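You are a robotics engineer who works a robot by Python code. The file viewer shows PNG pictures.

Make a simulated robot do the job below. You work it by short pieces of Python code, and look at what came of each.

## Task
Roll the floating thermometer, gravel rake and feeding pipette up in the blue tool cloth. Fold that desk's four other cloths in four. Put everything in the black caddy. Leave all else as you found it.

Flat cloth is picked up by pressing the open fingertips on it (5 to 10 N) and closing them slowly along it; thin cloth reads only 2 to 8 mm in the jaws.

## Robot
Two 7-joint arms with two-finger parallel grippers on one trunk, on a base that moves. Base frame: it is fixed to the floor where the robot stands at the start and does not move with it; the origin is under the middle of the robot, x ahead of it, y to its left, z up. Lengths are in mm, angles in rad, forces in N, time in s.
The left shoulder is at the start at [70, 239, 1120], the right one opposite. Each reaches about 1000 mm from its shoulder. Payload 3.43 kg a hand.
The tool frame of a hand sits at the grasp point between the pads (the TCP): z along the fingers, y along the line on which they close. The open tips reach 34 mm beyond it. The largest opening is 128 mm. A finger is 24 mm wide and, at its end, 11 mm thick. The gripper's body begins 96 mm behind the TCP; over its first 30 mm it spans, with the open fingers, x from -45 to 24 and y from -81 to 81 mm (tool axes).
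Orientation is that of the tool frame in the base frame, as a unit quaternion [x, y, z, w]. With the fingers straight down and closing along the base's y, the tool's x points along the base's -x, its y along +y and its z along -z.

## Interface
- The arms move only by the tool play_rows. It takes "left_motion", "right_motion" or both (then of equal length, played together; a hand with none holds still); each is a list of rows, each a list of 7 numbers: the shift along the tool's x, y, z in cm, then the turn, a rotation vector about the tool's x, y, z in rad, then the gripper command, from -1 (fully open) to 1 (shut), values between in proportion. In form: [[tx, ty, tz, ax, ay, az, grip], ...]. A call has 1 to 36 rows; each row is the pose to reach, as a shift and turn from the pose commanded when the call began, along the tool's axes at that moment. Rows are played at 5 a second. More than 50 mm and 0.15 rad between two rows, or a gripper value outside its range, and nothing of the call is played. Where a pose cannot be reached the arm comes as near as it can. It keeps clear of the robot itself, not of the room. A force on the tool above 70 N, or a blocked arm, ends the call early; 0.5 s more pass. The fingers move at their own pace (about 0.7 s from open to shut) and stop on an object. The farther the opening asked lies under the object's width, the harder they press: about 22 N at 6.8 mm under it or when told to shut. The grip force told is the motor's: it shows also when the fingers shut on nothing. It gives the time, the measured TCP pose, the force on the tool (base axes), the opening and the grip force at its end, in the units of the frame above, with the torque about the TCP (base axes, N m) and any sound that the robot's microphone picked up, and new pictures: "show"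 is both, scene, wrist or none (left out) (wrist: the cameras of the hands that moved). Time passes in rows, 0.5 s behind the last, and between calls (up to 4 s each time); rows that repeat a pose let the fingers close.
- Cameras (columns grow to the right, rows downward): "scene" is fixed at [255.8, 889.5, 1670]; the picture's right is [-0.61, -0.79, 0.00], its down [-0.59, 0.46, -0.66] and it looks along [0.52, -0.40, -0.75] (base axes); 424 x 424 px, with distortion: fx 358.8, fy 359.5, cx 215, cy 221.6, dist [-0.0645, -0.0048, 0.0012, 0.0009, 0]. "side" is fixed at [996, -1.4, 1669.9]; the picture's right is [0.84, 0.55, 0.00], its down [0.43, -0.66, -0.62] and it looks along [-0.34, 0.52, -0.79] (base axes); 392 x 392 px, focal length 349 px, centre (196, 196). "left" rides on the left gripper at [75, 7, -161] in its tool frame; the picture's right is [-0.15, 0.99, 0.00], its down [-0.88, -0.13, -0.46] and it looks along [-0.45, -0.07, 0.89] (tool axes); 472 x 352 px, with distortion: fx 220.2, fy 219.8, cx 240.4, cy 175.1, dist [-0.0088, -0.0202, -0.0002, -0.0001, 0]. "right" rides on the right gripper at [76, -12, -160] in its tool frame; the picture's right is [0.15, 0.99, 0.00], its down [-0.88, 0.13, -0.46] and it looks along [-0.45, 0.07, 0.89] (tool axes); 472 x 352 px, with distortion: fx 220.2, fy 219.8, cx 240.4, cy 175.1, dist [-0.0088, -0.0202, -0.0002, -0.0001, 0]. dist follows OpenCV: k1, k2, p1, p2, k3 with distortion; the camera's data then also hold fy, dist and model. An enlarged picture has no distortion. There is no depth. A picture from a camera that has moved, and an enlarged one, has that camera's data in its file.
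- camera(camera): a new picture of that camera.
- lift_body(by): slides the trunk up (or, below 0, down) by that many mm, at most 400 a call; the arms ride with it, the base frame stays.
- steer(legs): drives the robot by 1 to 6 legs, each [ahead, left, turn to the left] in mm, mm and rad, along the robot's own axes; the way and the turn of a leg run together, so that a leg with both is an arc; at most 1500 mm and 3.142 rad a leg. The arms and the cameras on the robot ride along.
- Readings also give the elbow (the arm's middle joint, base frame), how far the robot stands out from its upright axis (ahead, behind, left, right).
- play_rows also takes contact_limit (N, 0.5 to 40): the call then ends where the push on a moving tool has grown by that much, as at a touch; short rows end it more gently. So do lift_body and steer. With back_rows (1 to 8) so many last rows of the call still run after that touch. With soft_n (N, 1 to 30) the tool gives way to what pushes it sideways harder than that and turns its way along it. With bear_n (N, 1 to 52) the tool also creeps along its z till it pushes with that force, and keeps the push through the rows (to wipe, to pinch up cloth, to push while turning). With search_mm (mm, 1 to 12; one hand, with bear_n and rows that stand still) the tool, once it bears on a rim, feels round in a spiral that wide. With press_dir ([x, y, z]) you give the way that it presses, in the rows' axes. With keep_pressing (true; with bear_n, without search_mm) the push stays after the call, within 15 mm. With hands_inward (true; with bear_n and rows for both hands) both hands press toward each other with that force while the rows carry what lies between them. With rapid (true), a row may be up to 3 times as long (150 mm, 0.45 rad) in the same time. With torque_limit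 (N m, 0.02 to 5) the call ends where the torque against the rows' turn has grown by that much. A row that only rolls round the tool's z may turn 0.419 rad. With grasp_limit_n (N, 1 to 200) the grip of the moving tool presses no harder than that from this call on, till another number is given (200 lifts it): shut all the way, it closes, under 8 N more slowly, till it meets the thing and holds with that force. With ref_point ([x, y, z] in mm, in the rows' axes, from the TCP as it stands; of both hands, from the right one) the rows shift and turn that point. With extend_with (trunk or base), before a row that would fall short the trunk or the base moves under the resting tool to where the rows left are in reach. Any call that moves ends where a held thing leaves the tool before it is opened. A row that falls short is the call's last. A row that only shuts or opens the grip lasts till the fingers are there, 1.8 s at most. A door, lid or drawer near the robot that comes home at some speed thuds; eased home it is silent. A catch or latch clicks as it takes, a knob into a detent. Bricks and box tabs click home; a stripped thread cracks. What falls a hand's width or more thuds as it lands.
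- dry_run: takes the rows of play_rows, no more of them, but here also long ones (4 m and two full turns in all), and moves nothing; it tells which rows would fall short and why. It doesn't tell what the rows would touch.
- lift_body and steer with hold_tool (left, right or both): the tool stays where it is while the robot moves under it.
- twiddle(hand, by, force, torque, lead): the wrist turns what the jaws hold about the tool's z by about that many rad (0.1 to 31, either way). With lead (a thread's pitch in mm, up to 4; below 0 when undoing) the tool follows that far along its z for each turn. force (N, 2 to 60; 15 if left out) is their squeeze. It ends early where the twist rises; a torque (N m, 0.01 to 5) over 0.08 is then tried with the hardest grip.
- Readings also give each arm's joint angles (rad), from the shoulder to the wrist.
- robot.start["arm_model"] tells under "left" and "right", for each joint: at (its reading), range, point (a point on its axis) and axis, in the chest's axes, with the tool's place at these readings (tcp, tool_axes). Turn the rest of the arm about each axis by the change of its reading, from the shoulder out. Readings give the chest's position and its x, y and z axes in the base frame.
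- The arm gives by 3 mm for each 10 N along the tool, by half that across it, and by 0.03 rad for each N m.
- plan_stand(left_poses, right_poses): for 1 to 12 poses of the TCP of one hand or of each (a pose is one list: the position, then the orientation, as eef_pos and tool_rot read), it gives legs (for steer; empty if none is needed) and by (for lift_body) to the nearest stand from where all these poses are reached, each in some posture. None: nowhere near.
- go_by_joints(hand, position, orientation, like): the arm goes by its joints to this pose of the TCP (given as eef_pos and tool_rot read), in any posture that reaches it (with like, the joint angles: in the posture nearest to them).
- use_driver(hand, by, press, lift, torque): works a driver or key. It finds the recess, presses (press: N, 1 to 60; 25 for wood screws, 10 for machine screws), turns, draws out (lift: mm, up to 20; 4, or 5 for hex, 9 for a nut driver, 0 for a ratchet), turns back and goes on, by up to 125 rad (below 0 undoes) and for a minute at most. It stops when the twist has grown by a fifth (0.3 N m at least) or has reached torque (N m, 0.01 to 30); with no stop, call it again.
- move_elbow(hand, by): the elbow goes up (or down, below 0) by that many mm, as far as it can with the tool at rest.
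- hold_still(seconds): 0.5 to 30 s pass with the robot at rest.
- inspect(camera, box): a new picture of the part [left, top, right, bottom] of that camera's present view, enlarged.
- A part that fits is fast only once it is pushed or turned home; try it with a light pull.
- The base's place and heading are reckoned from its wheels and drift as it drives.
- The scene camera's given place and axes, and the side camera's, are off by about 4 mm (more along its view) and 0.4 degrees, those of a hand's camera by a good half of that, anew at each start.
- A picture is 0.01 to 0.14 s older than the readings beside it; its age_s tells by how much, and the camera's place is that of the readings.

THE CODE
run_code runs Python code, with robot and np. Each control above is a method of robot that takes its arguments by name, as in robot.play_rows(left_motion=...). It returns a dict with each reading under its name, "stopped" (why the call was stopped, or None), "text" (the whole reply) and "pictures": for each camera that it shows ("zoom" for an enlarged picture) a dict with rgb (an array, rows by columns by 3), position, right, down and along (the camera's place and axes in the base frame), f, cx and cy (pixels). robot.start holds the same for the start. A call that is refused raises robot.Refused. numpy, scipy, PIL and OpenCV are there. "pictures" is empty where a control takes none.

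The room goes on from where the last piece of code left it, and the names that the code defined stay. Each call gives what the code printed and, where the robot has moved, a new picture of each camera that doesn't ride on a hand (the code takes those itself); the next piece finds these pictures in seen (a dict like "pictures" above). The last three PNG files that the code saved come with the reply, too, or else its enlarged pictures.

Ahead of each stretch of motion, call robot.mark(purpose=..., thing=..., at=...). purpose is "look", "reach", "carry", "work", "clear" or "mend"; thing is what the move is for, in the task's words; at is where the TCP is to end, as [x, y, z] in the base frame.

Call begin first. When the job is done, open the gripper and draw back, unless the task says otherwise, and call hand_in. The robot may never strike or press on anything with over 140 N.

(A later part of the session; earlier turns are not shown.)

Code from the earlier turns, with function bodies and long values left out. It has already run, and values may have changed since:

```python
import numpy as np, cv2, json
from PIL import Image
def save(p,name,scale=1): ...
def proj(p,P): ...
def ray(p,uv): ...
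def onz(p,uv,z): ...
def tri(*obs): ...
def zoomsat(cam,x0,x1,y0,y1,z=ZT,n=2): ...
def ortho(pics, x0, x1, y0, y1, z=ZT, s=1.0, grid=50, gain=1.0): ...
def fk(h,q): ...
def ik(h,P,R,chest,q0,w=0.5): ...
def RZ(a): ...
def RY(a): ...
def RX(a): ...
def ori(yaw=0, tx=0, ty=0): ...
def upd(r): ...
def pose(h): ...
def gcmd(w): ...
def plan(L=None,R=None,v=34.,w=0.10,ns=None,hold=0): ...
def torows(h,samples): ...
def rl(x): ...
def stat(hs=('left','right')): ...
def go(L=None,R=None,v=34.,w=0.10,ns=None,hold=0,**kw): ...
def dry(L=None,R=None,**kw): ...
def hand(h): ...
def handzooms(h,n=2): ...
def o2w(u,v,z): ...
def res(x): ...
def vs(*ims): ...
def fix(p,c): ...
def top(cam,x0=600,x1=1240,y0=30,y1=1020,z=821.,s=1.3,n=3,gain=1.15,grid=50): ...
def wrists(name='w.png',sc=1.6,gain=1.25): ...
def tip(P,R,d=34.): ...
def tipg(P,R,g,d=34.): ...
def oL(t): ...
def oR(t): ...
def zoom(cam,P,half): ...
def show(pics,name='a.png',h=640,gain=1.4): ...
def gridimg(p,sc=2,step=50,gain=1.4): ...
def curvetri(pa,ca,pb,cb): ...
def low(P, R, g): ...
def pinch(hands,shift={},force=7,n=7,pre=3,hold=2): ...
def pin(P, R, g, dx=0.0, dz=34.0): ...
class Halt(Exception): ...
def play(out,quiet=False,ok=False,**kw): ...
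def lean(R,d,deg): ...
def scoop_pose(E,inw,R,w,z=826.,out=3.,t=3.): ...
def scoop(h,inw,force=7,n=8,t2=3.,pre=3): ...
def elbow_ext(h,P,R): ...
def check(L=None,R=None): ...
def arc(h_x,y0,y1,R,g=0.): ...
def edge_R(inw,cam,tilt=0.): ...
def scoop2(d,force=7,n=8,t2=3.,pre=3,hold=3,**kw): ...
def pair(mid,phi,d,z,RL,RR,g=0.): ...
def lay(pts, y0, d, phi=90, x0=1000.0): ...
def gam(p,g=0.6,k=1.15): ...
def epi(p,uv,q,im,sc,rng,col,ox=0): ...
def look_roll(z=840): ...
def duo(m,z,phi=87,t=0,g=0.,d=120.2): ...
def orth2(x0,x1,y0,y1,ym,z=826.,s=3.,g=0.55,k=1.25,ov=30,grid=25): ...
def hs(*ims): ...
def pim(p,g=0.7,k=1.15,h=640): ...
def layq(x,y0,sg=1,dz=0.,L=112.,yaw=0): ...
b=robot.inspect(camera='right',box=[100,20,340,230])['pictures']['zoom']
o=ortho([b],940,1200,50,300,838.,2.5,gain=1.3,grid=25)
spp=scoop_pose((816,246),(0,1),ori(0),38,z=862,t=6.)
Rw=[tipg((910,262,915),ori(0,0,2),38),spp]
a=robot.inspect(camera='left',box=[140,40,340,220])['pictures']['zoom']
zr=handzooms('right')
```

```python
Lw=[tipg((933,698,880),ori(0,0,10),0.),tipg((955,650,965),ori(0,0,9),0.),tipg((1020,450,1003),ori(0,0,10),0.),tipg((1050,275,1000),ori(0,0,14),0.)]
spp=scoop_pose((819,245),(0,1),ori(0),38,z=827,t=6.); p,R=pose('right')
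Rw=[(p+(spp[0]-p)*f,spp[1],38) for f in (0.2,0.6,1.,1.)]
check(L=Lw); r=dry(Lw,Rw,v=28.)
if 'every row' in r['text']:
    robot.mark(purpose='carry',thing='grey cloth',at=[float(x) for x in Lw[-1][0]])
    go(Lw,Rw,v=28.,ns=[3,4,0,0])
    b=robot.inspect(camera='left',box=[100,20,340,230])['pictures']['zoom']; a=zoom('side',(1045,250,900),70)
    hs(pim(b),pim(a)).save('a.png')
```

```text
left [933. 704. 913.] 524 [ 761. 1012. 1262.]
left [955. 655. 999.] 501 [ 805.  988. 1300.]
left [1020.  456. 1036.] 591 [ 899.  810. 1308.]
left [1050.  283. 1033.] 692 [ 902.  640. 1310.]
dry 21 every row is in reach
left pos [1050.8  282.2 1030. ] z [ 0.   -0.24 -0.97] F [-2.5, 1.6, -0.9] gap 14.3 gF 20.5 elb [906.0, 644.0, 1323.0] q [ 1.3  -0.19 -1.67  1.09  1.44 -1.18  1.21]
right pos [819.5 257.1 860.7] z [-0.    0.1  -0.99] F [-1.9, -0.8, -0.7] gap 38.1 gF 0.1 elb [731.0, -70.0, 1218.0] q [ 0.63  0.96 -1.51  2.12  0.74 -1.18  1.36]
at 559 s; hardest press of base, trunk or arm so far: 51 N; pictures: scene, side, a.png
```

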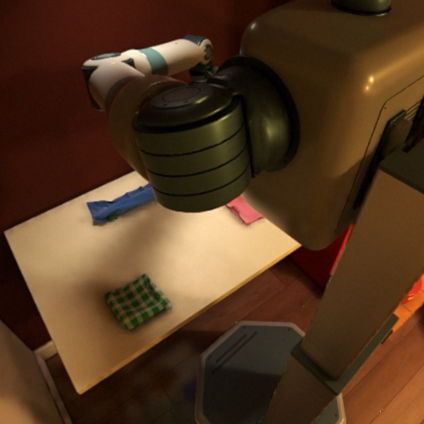

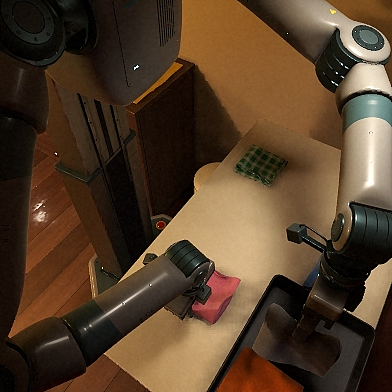

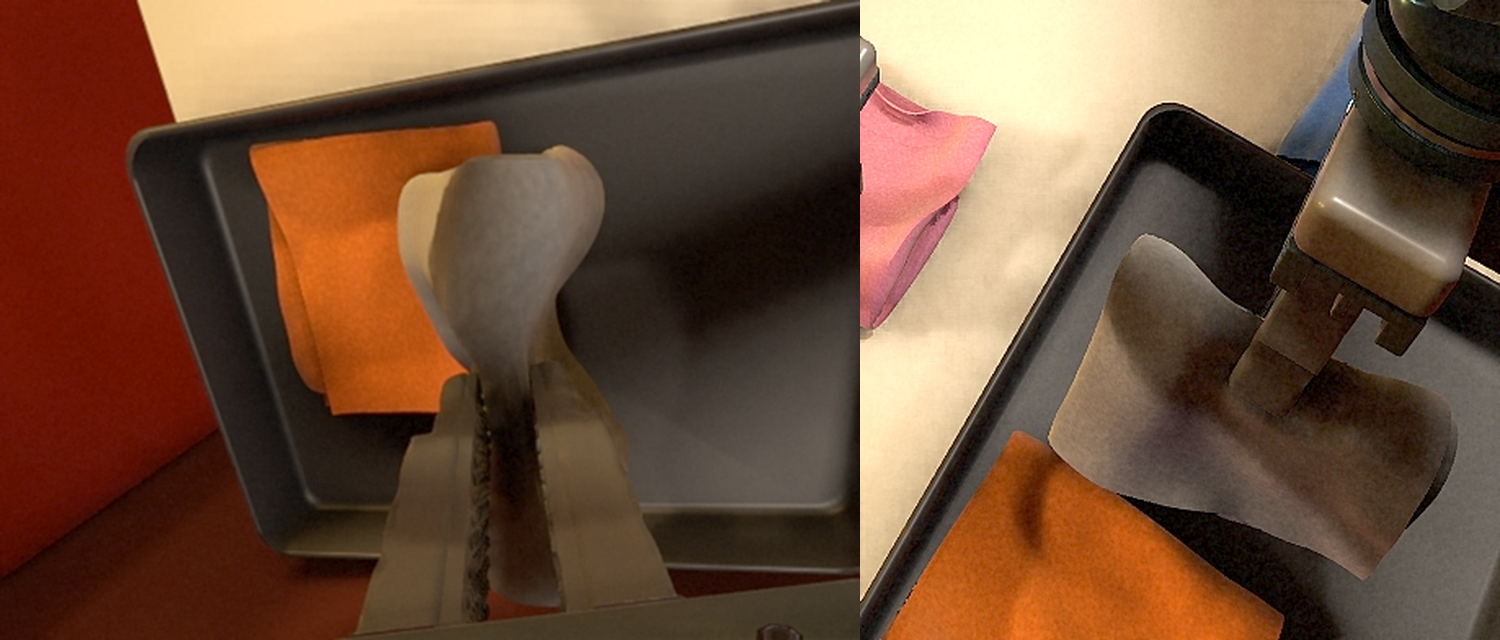

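```python
Lw=[tipg((x,y,z),ori(0,0,t),0.) for x,y,z,t in [(1049,264,952,14),(1045,290,924,16),(1042,322,896,19),(1041,352,866,21),(1041,368,847,22)]]
r=dry(L=Lw,v=22.)
if 'every row' in r['text']:
    robot.mark(purpose='carry',thing='grey cloth',at=[float(x) for x in Lw[-1][0]])
    go(L=Lw,v=22.)
    b=robot.inspect(camera='left',box=[100,20,340,230])['pictures']['zoom']; a=zoom('side',(1045,280,850),60)
    hs(pim(b,0.55,1.3),pim(a,0.55,1.3)).save('a.png')
```

```text
dry 12 every row is in reach
left pos [1040.3  382.3  879.5] z [-0.01 -0.37 -0.93] F [-2.6, 0.1, -0.1] gap 14.3 gF 20.9 elb [872.9, 738.9, 1228.0] q [ 1.07  0.04 -1.72  1.13  1.38 -0.89  1.01]
at 563 s; hardest press of base, trunk or arm so far: 51 N; pictures: scene, side, a.png
```

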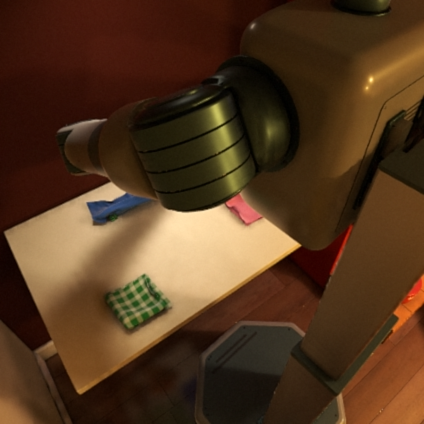

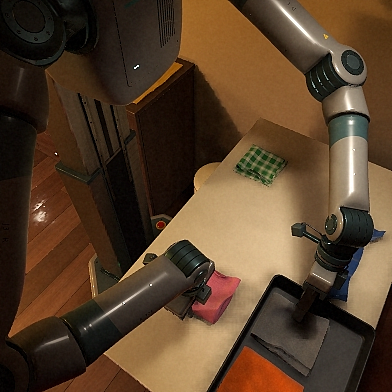

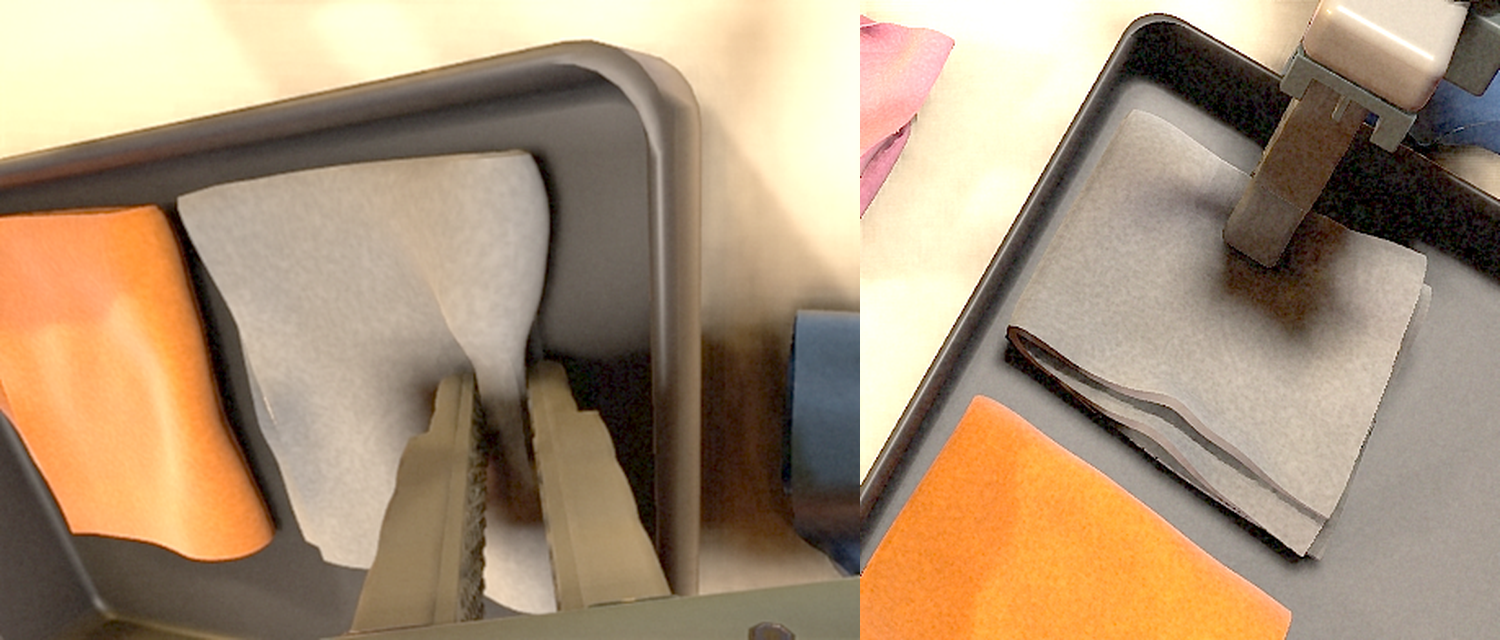

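```python
Lw=[tipg((1041,368,847),ori(0,0,22),32),tipg((1041,376,880),ori(0,0,16),34),tipg((1025,400,925),ori(0,0,10),38)]
robot.mark(purpose='clear',thing='grey cloth',at=[float(x) for x in Lw[-1][0]])
go(L=Lw,ns=[3,2,2],ok=True,quiet=True)
b=robot.inspect(camera='left',box=[100,20,340,230])['pictures']['zoom']
spn=scoop_pose((742,839),(0,-1),ori(0),38,z=862,t=6.)
Lw=[tipg((860,660,925),ori(0,0,7),38),spn]; check(L=Lw)
if max(elbow_ext('left',w_[0],w_[1])[1][1] for w_ in Lw)<1100:
    robot.mark(purpose='reach',thing='green cloth',at=[float(x) for x in spn[0]])
    go(L=Lw)
robot.mark(purpose='reach',thing='pink cloth',at=[819.,274.,858.])
scoop('right',(0,1),t2=2.,force=7)
a=robot.inspect(camera='right',box=[140,40,340,220])['pictures']['zoom']
zl=handzooms('left')
hs(pim(b,0.55,1.3),pim(a)).save('a.png'); ortho(zl,650,850,680,880,826.,3.,gain=1.3,grid=25).save('t.png')
```

```text
left [860. 664. 959.] 436 [ 762. 1009. 1260.]
left [742. 827. 896.] 413 [ 608. 1111. 1301.]
right pos [819.6 273.2 856.1] z [ 0.    0.14 -0.99] F [-1.9, -3.3, 6.7] gap 9.6 gF 22.9 elb [731.0, -64.0, 1209.0] q [ 0.61  0.94 -1.5   2.11  0.73 -1.15  1.36]
at 569 s; hardest press of base, trunk or arm so far: 51 N; pictures: scene, side, a.png, t.png
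```

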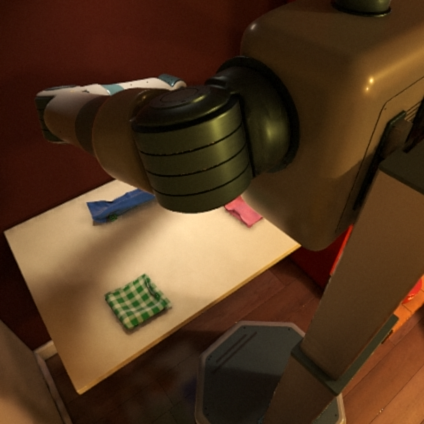

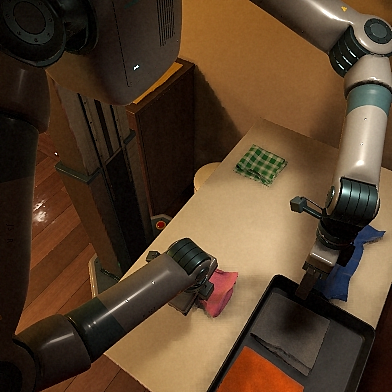

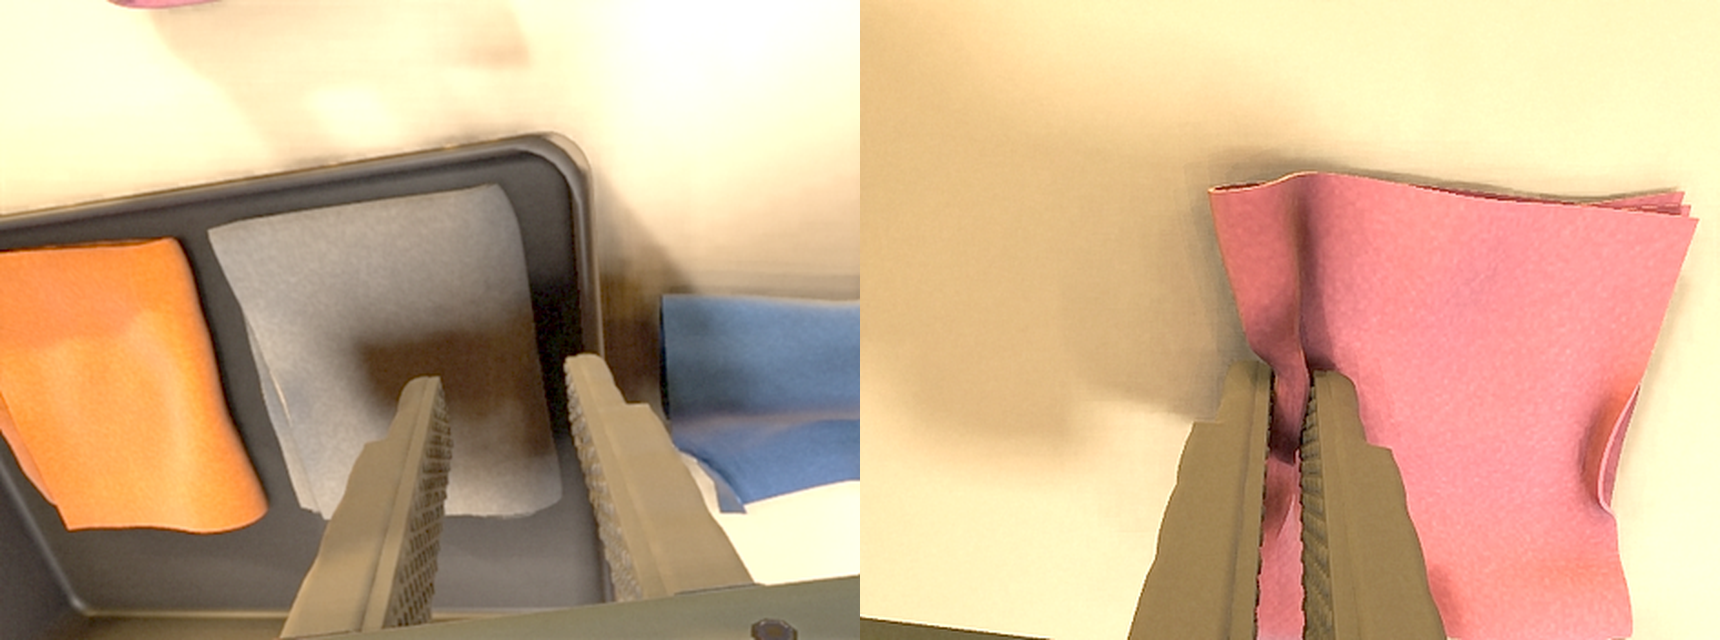

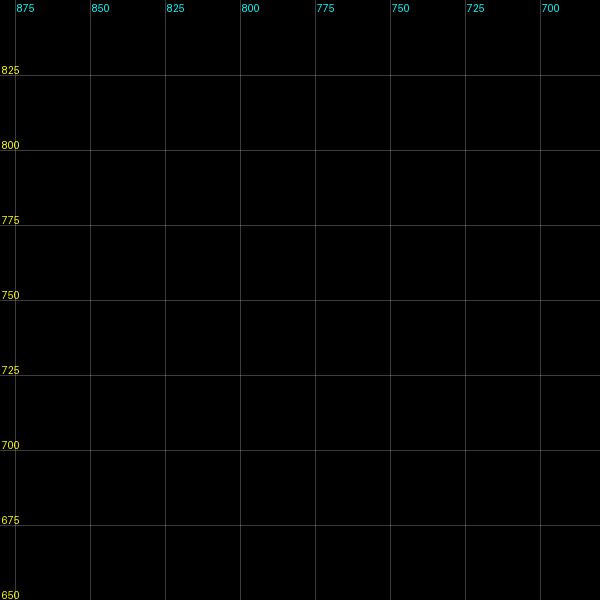

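```python
spn=scoop_pose((742,839),(0,-1),ori(0),38,z=846,t=4.)
Lw=[tipg((950,520,930),ori(0,0,7),38),tipg((840,680,915),ori(0,0,4),38),tipg((765,790,880),ori(0,0,2),38),spn]
Rw=[tipg((830,296,872),ori(0,0,-4),0.),tipg((895,312,958),ori(0,0,0),0.),tipg((1000,280,1008),ori(0,0,-2),0.),tipg((1046,238,1004),ori(0,0,-4),0.)]
check(Lw,Rw); r=dry(Lw,Rw,v=30.)
if 'every row' in r['text'] and max(elbow_ext('left',w_[0],w_[1])[1][1] for w_ in Lw)<=1108 and min(elbow_ext('right',w_[0],w_[1])[1][1] for w_ in Rw)>-85:
    robot.mark(purpose='carry',thing='pink cloth',at=[float(x) for x in Rw[-1][0]])
    go(Lw,Rw,v=30.)
    b=robot.inspect(camera='right',box=[100,20,340,230])['pictures']['zoom']
    zl=handzooms('left')
    hs(pim(b),ortho(zl,650,850,680,880,826.,3.,gain=1.3,grid=25)).save('t.png')
```

```text
left [950. 524. 964.] 536 [ 854.  873. 1250.]
left [840. 682. 949.] 425 [ 748. 1017. 1253.]
left [765. 791. 914.] 400 [ 647. 1089. 1279.]
left [742. 825. 880.] 422 [ 614. 1104. 1287.]
right [830. 294. 906.] 414 [ 764.  -48. 1209.]
right [895. 312. 992.] 416 [ 836.  -19. 1263.]
right [1000.  279. 1042.] 485 [ 856.  -31. 1328.]
right [1046.  236. 1038.] 530 [ 846.  -46. 1338.]
dry 20 every row is in reach
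left pos [742.4 825.1 881. ] z [ 0.   -0.07 -1.  ] F [-2.1, 1.3, 0.3] gap 37.8 gF 0.0 elb [664.0, 1102.0, 1319.9] q [ 1.11  1.07 -2.14  2.19  0.71 -0.94  1.36]
right pos [1046.2  237.5 1034.8] z [-0.    0.06 -1.  ] F [-1.6, -1.0, -1.2] gap 9.6 gF 22.3 elb [828.0, -39.0, 1294.0] q [ 1.03  0.88 -1.26  1.81  1.25 -1.49  0.97]
at 575 s; hardest press of base, trunk or arm so far: 51 N; pictures: scene, side, t.png
```

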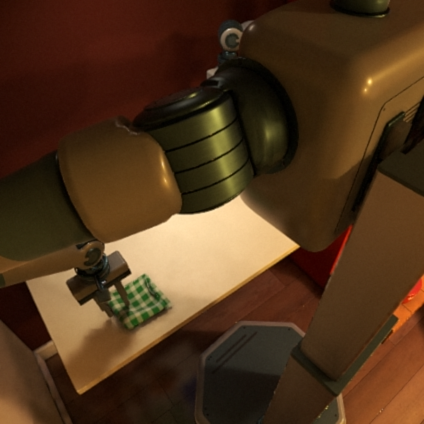

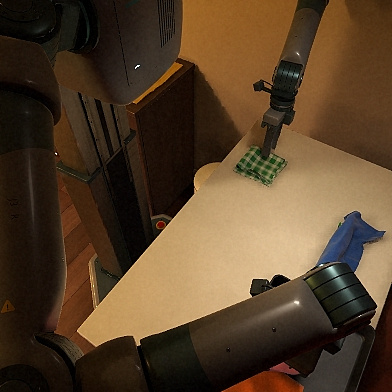

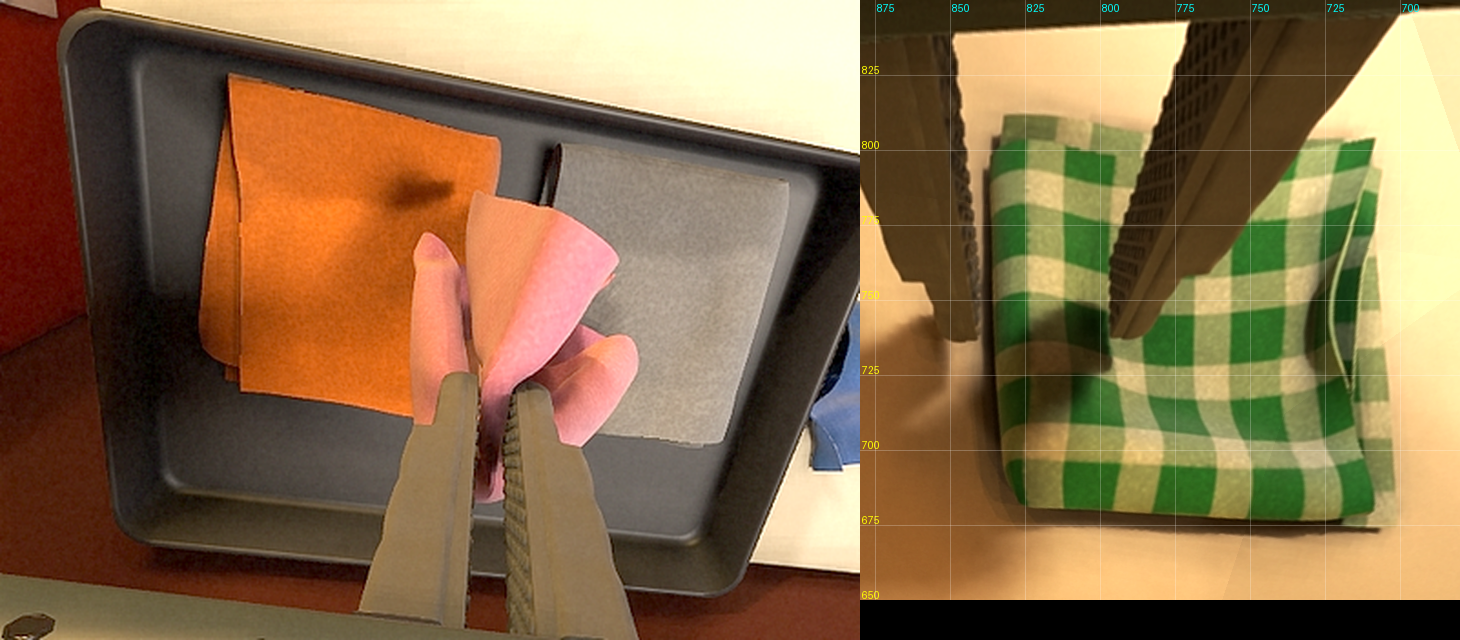

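```python
Rw=[tipg((x,y,z),ori(0,0,t),0.) for x,y,z,t in [(1045,268,968,-4),(1044,245,940,-9),(1042,200,908,-15),(1041,155,878,-20),(1041,122,857,-23)]]
check(R=Rw); r=dry(R=Rw,v=22.)
if 'every row' in r['text'] and min(elbow_ext('right',w_[0],w_[1])[1][1] for w_ in Rw)>-85:
    robot.mark(purpose='carry',thing='pink cloth',at=[float(x) for x in Rw[-1][0]])
    go(R=Rw,v=22.)
    b=robot.inspect(camera='right',box=[160,30,400,240])['pictures']['zoom']; a=zoom('side',(1045,200,850),60)
    hs(pim(b),pim(a)).save('a.png')
```

```text
right [1045.  266. 1002.] 541 [ 856.  -21. 1312.]
right [1044.  240.  974.] 554 [ 833.  -43. 1303.]
right [1042.  191.  941.] 578 [ 801.  -70. 1298.]
right [1041.  143.  910.] 612 [ 781.  -83. 1291.]
right [1041.  109.  888.] 641 [ 772.  -85. 1284.]
dry 12 every row is in reach
at 575 s; hardest press of base, trunk or arm so far: 51 N; pictures: scene, side
```

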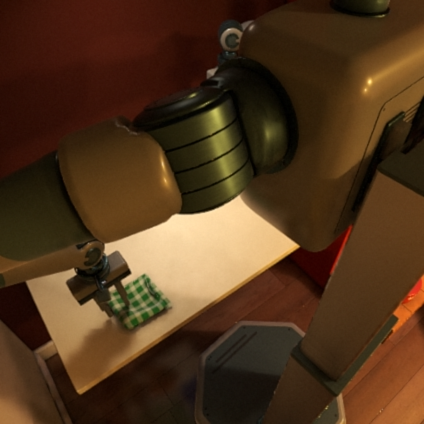

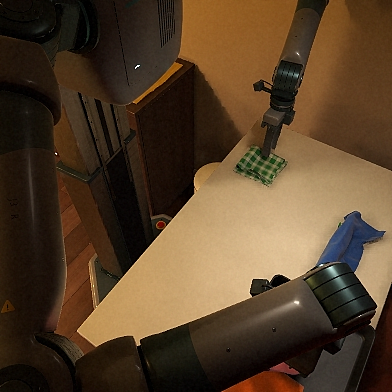

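```python
Rw=[tipg((x,y,z),ori(0,0,t),0.) for x,y,z,t in [(1045,268,968,-3),(1044,245,940,-7),(1042,200,908,-12),(1041,155,878,-16),(1041,122,857,-19)]]
print(min(elbow_ext('right',w_[0],w_[1])[1][1] for w_ in Rw))
robot.mark(purpose='carry',thing='pink cloth',at=[float(x) for x in Rw[-1][0]])
go(R=Rw,v=22.)
b=robot.inspect(camera='right',box=[160,30,400,240])['pictures']['zoom']; a=zoom('side',(1045,200,850),60)
hs(pim(b),pim(a)).save('a.png')
```

```text
-84.0
right pos [1041.1  111.2  888.9] z [-0.    0.33 -0.94] F [-2.0, -0.8, 0.2] gap 9.6 gF 22.1 elb [752.0, -80.0, 1254.0] q [ 0.74  1.   -1.18  1.4   1.54 -1.04  0.32]
at 578 s; hardest press of base, trunk or arm so far: 51 N; pictures: scene, side, a.png
```

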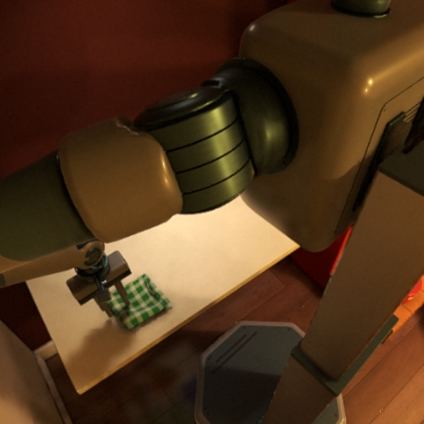

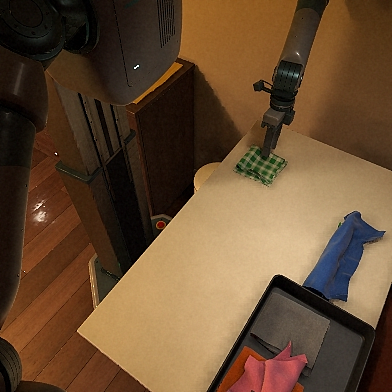

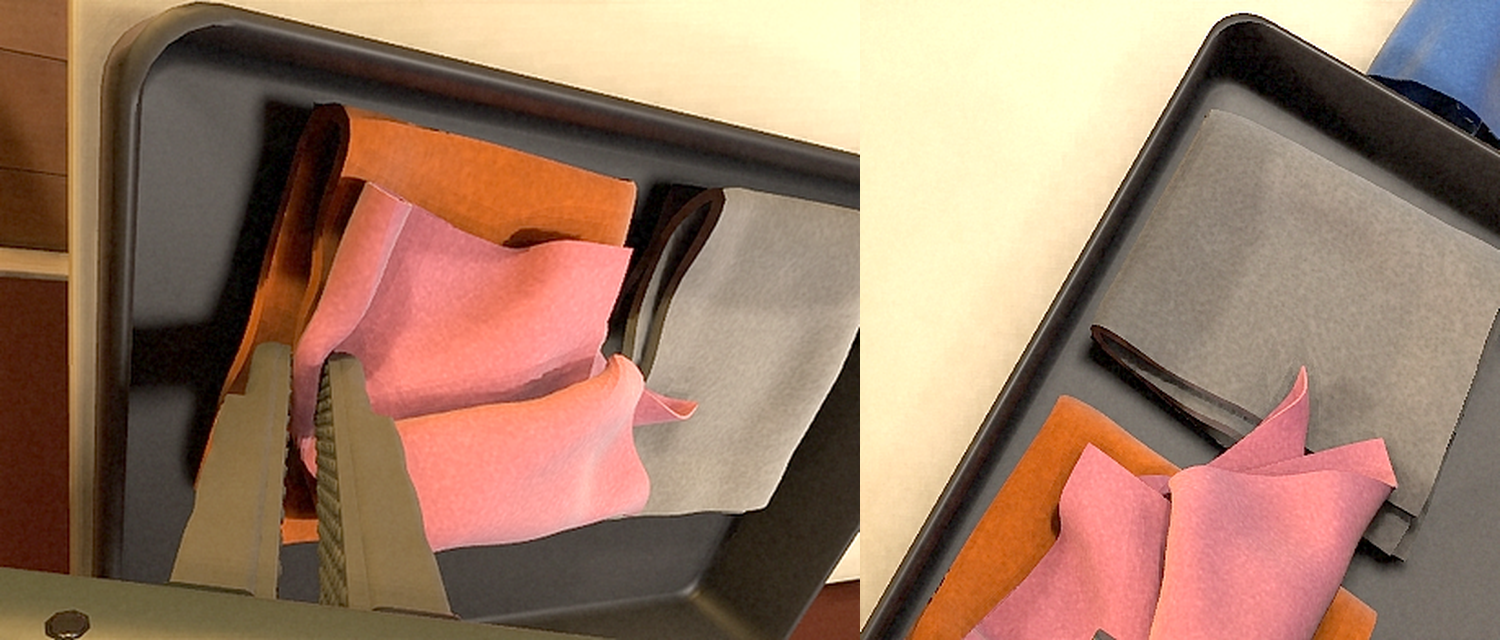

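```python
b=robot.inspect(camera='right',box=[215,75,365,215])['pictures']['zoom']; a=fix(robot.inspect(camera='side',box=[220,325,320,392])['pictures']['zoom'],'side')
hs(pim(b,0.9,1.1,750),pim(a,0.8,1.2,750)).save('a.png')
hs(ortho([b],950,1150,90,310,850.,3.,gain=1.1,grid=25),ortho([a],950,1150,90,310,850.,3.,gain=1.3,grid=25)).save('t.png')
```

```text
at 578 s; hardest press of base, trunk or arm so far: 51 N; pictures: a.png, t.png
```

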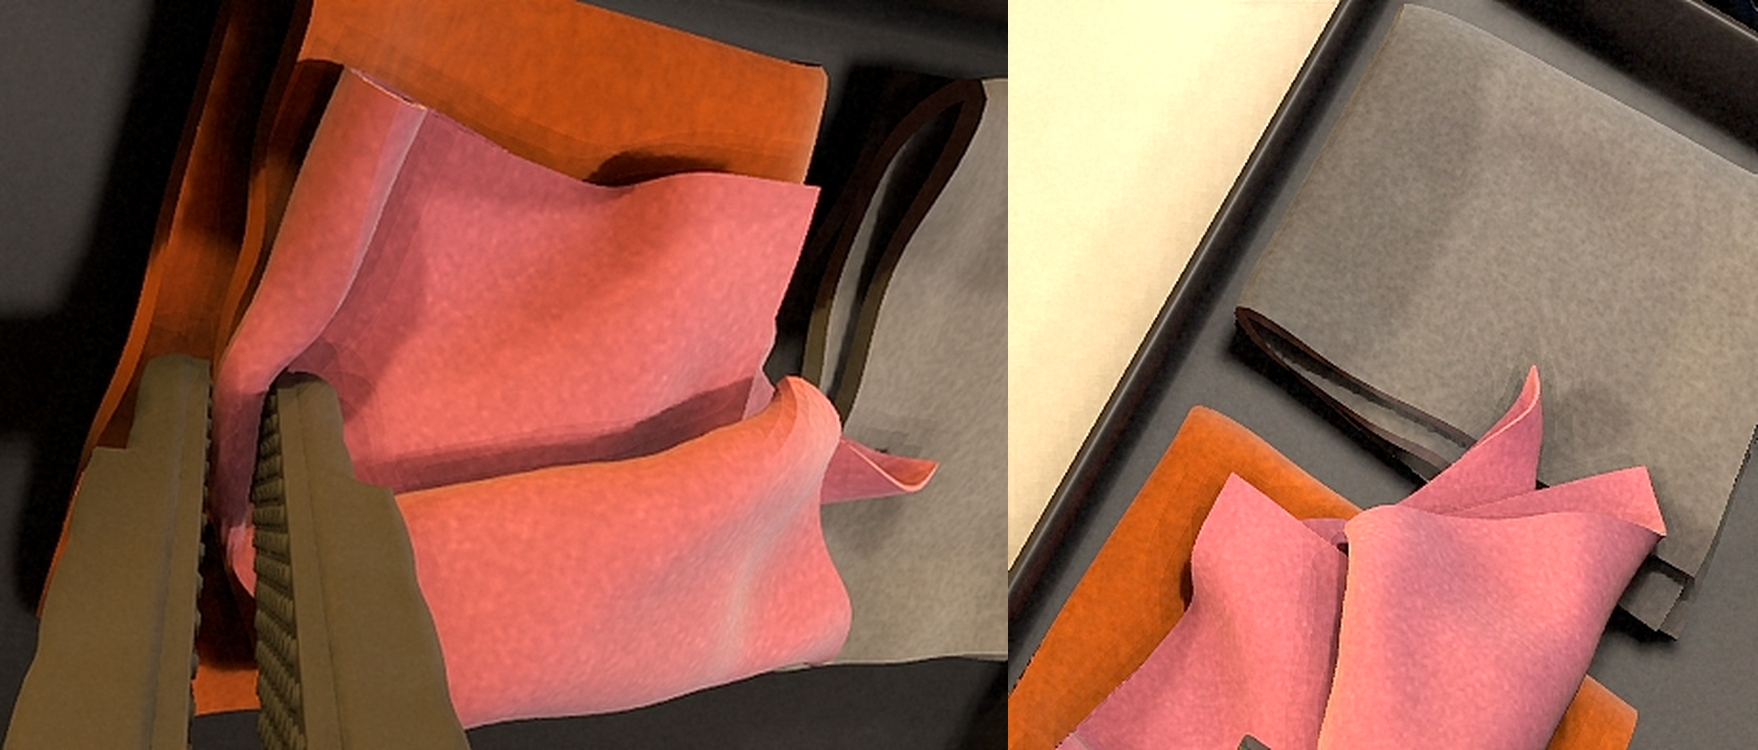

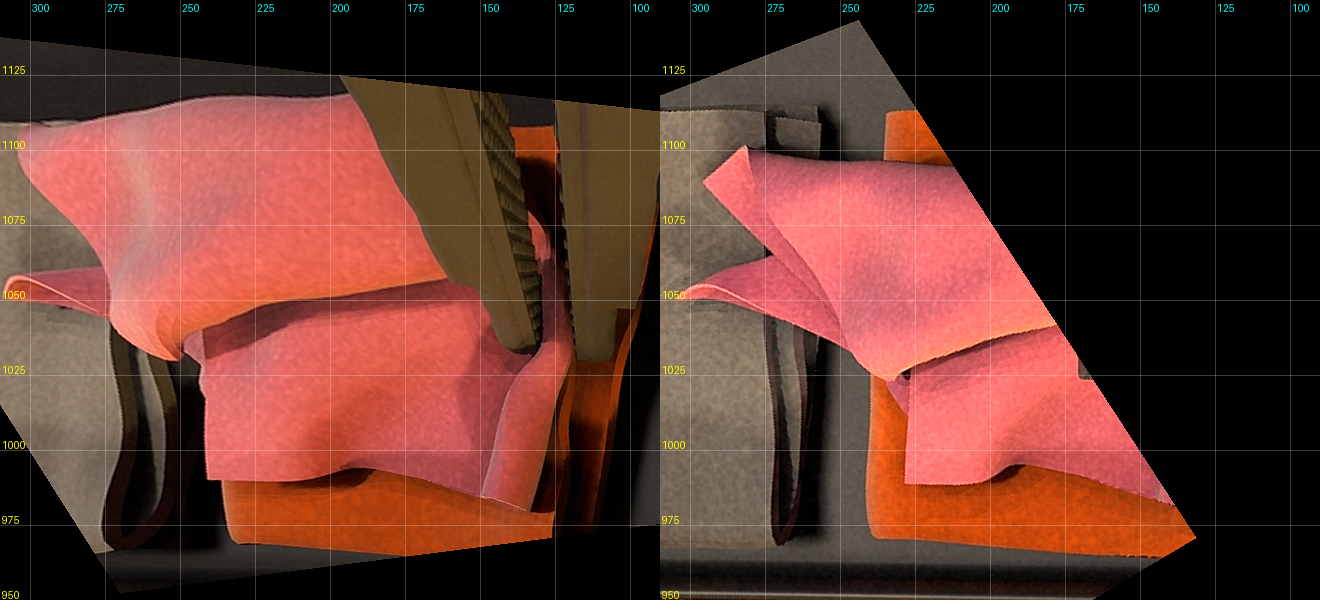

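```python
Rw=[tipg((1042,160,900),ori(0,0,-10),0.),tipg((1035,225,1005),ori(12,0,-3),0.),tipg((965,320,1020),ori(52),0.),tipg((890,400,1000),ori(90),0.)]
Lw=[tipg((755,805,880),ori(-8,0,4),38),tipg((790,720,915),ori(-32,0,16),44),tipg((845,610,940),ori(-62,0,36),50),tipg((890,535,950),ori(-90,0,55),56)]
check(Lw,Rw); r=dry(Lw,Rw,v=28.)
if 'every row' in r['text'] and max(elbow_ext('left',w_[0],w_[1])[1][1] for w_ in Lw)<=1108 and min(elbow_ext('right',w_[0],w_[1])[1][1] for w_ in Rw)>-85:
    robot.mark(purpose='mend',thing='pink cloth',at=[float(x) for x in Rw[-1][0]])
    go(Lw,Rw,v=28.)
    wrists()
```

```text
left [755. 807. 914.] 399 [ 629. 1103. 1292.]
left [790. 729. 948.] 399 [ 665. 1087. 1288.]
left [845. 630. 968.] 447 [ 707. 1057. 1270.]
left [890. 563. 970.] 514 [ 732. 1023. 1240.]
right [1042.  154.  933.] 583 [ 795.  -76. 1299.]
right [1035.  223. 1039.] 520 [ 836.  -55. 1340.]
right [ 965.  320. 1054.] 455 [ 874.   -4. 1322.]
right [ 890.  400. 1034.] 417 [ 893.   62. 1269.]
dry 23 every row is in reach
left pos [890.9 563.5 968.6] z [-0.   -0.82 -0.57] F [-0.6, 0.1, -1.9] gap 55.8 gF 0.1 elb [752.0, 1023.0, 1263.0] q [ 1.03  0.78 -1.81  1.87  1.95 -0.38 -1.17]
right pos [ 890.3  400.7 1033.6] z [-0. -0. -1.] F [0.6, 0.1, -1.0] gap 9.6 gF 22.1 elb [892.0, 62.0, 1272.0] q [ 1.11  0.6  -1.54  2.2   1.13 -1.61  0.11]
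at 584 s; hardest press of base, trunk or arm so far: 51 N; pictures: scene, side, w.png
```

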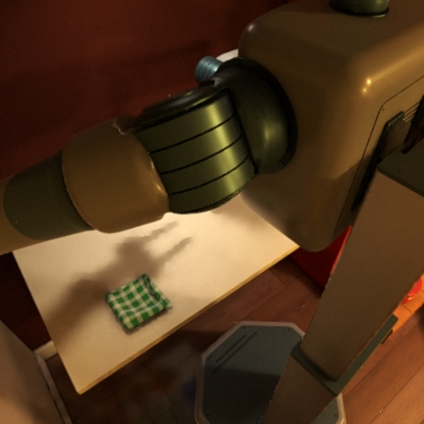

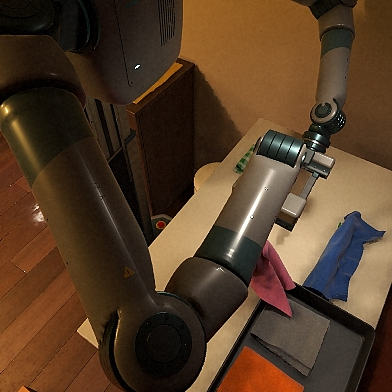

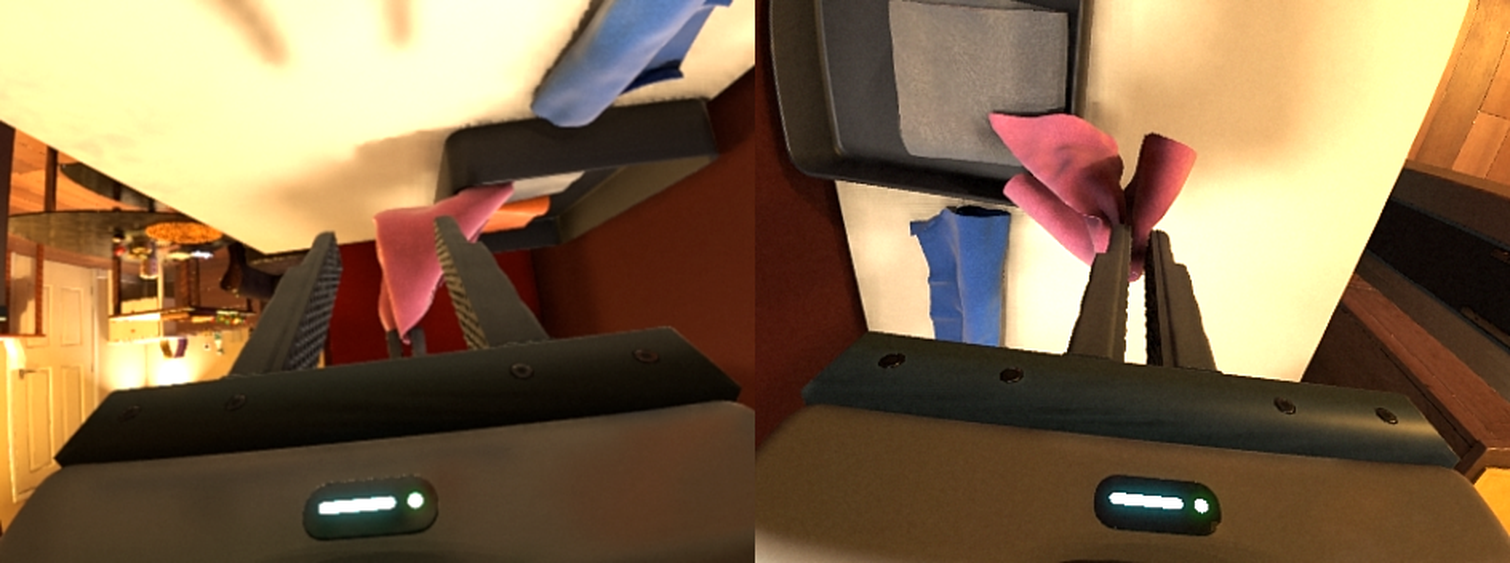

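```python
a=robot.inspect(camera='left',box=[205,100,335,230])['pictures']['zoom']
b=robot.inspect(camera='right',box=[135,50,295,190])['pictures']['zoom']
c=fix(robot.inspect(camera='side',box=[225,225,325,325])['pictures']['zoom'],'side')
hs(pim(a,0.8,1.1,700),pim(b,0.7,1.2,700)).save('a.png'); pim(c,0.7,1.2,700).save('b.png')
```

```text
at 584 s; hardest press of base, trunk or arm so far: 51 N; pictures: a.png, b.png
```

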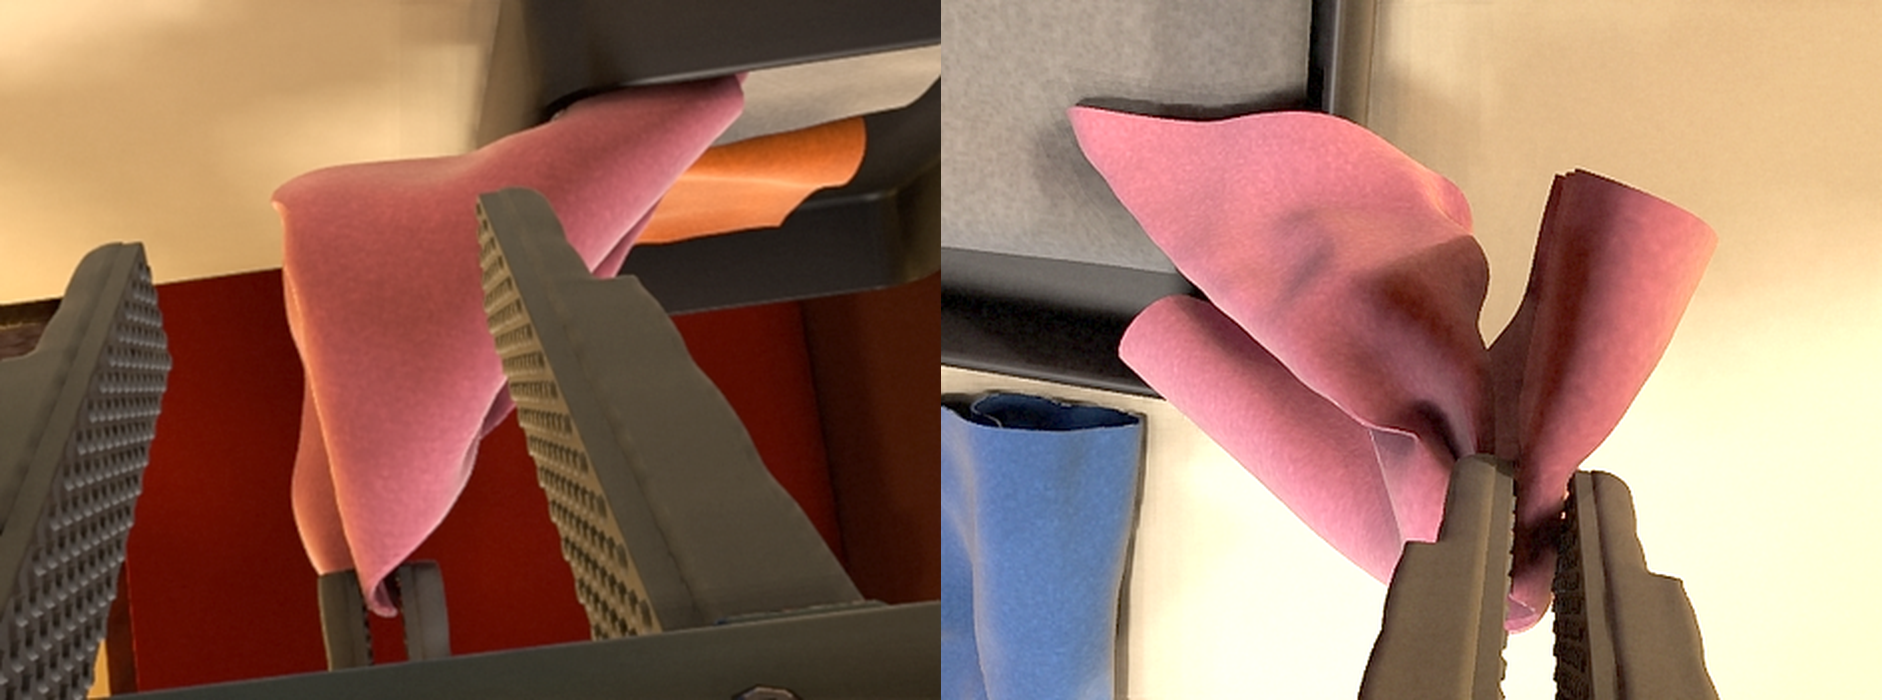

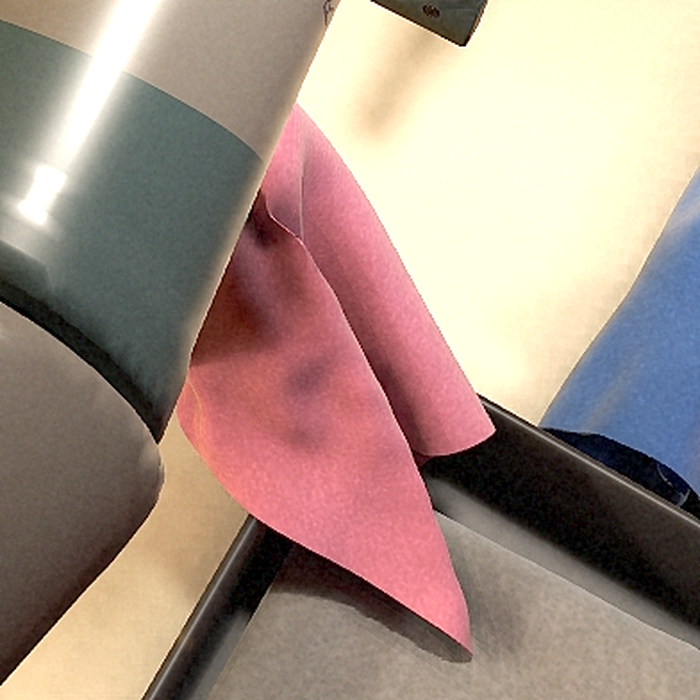

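```python
Rw=[tipg((890,398,1060),ori(90),0.),tipg((860,410,1100),ori(90),0.)]
Lw=[tipg((880,560,935),ori(-90,0,60),56),tipg((865,580,925),ori(-90,0,62),56)]
check(Lw,Rw); r=dry(Lw,Rw,v=24.)
if 'every row' in r['text']:
    robot.mark(purpose='mend',thing='pink cloth',at=[float(x) for x in Rw[-1][0]])
    go(Lw,Rw,v=24.,hold=2)
    a=robot.inspect(camera='left',box=[170,70,330,250])['pictures']['zoom']
    b=robot.inspect(camera='right',box=[150,50,320,200])['pictures']['zoom']
    hs(pim(a,0.8,1.1,700),pim(b,0.7,1.2,700)).save('a.png')
```

```text
left [880. 589. 952.] 533 [ 711. 1036. 1234.]
left [865. 610. 941.] 540 [ 693. 1046. 1234.]
right [ 890.  398. 1094.] 395 [ 914.   61. 1323.]
right [ 860.  410. 1134.] 364 [ 931.   80. 1355.]
dry 6 every row is in reach
left pos [864.2 610.5 941.5] z [ 0.   -0.88 -0.47] F [-0.2, -0.4, -1.9] gap 55.8 gF 0.1 elb [672.0, 1048.0, 1215.0] q [ 0.73  0.88 -1.52  1.79  2.21 -0.53 -1.62]
right pos [ 859.6  410.1 1134.3] z [ 0.  0. -1.] F [0.5, 0.1, -0.7] gap 9.6 gF 22.4 elb [921.0, 80.0, 1325.0] q [ 1.26  0.56 -1.44  2.37  1.35 -1.73  0.3 ]
at 587 s; hardest press of base, trunk or arm so far: 51 N; pictures: scene, side, a.png
```

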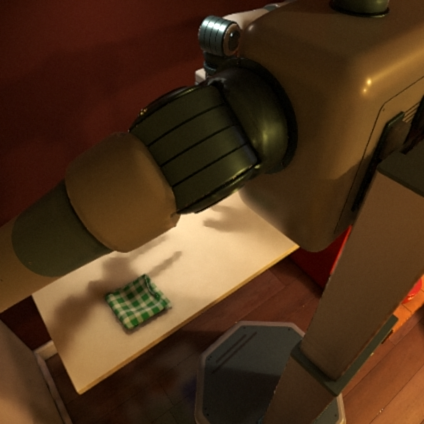

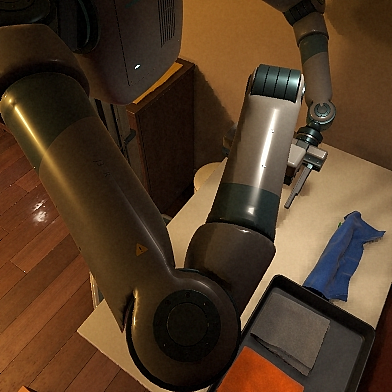

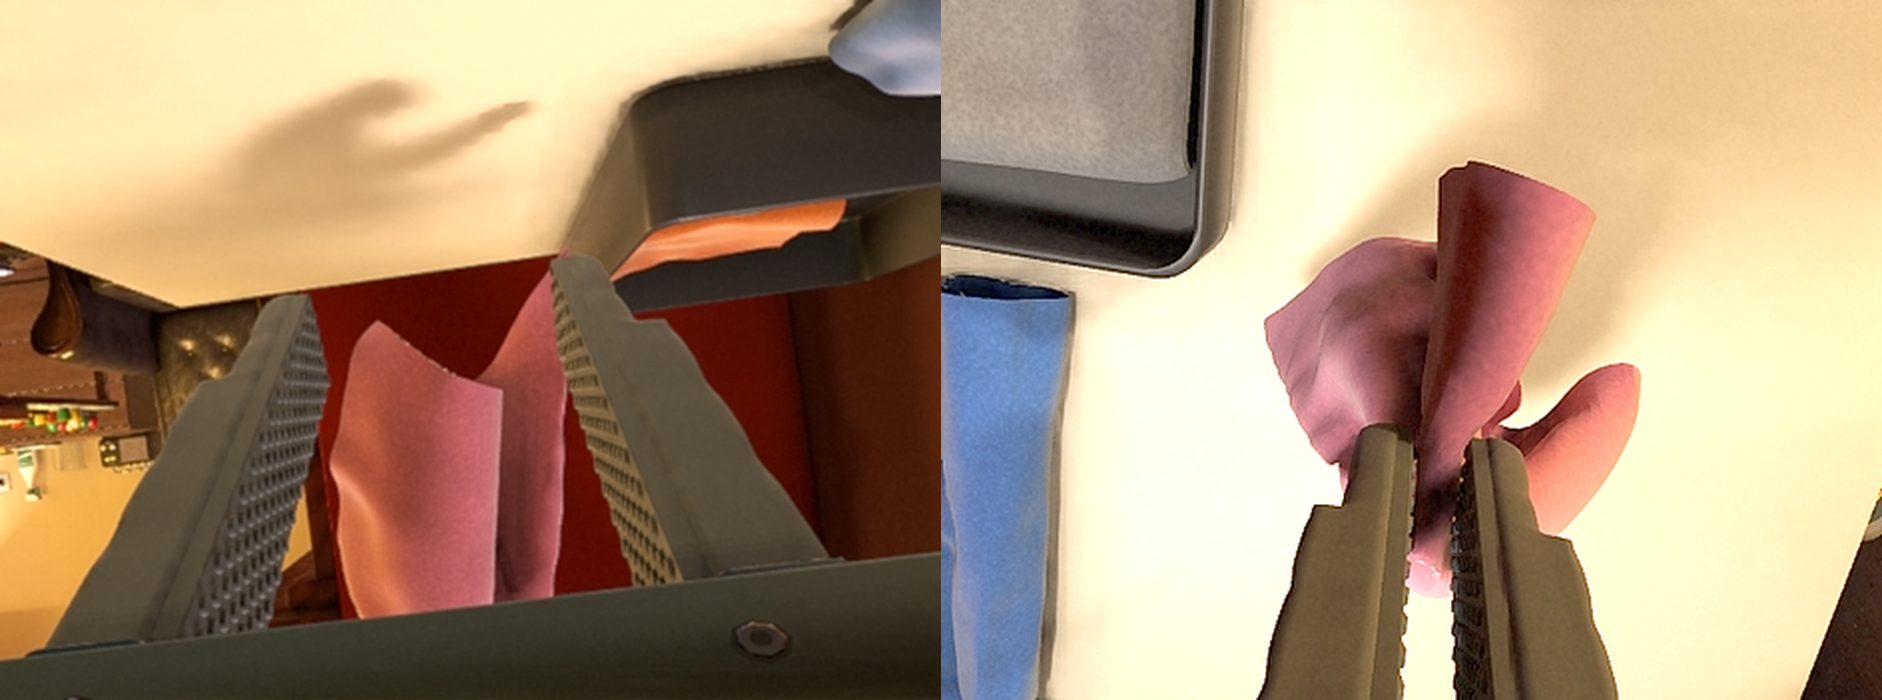

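```python
ka=a['rgb'].shape[0]/700; kb=b['rgb'].shape[0]/700
for nm,uv in (('low',(567,247)),('second',(378,320)),('flap',(502,390)),('bulge',(331,462))):
    d=ray(a,np.array(uv)*ka); out=[]
    for y in (380,410,440,470):
        X=a['position']+d*(y-a['position'][1])/d[1]; out.append((np.round(X).tolist(),np.round(proj(b,X)[0]/kb+[941,0]).tolist()))
    print(nm,out)
a2=robot.inspect(camera='left',box=[215,125,305,230])['pictures']['zoom']
pim(a2,0.8,1.2,800).save('a.png')
```

```text
low [([921.0, 380.0, 874.0], [1290.0, 172.0]), ([918.0, 410.0, 879.0], [1291.0, 256.0]), ([914.0, 440.0, 885.0], [1292.0, 336.0]), ([911.0, 470.0, 891.0], [1293.0, 413.0])]
second [([827.0, 380.0, 896.0], [1535.0, 218.0]), ([831.0, 410.0, 900.0], [1512.0, 300.0]), ([834.0, 440.0, 904.0], [1491.0, 378.0]), ([838.0, 470.0, 908.0], [1470.0, 452.0])]
flap [([882.0, 380.0, 937.0], [1384.0, 209.0]), ([881.0, 410.0, 938.0], [1375.0, 301.0]), ([881.0, 440.0, 939.0], [1367.0, 387.0]), ([880.0, 470.0, 940.0], [1359.0, 466.0])]
bulge [([796.0, 380.0, 960.0], [1651.0, 261.0]), ([802.0, 410.0, 960.0], [1611.0, 351.0]), ([807.0, 440.0, 959.0], [1575.0, 434.0]), ([813.0, 470.0, 958.0], [1542.0, 510.0])]
at 591 s; hardest press of base, trunk or arm so far: 51 N; pictures: a.png
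```

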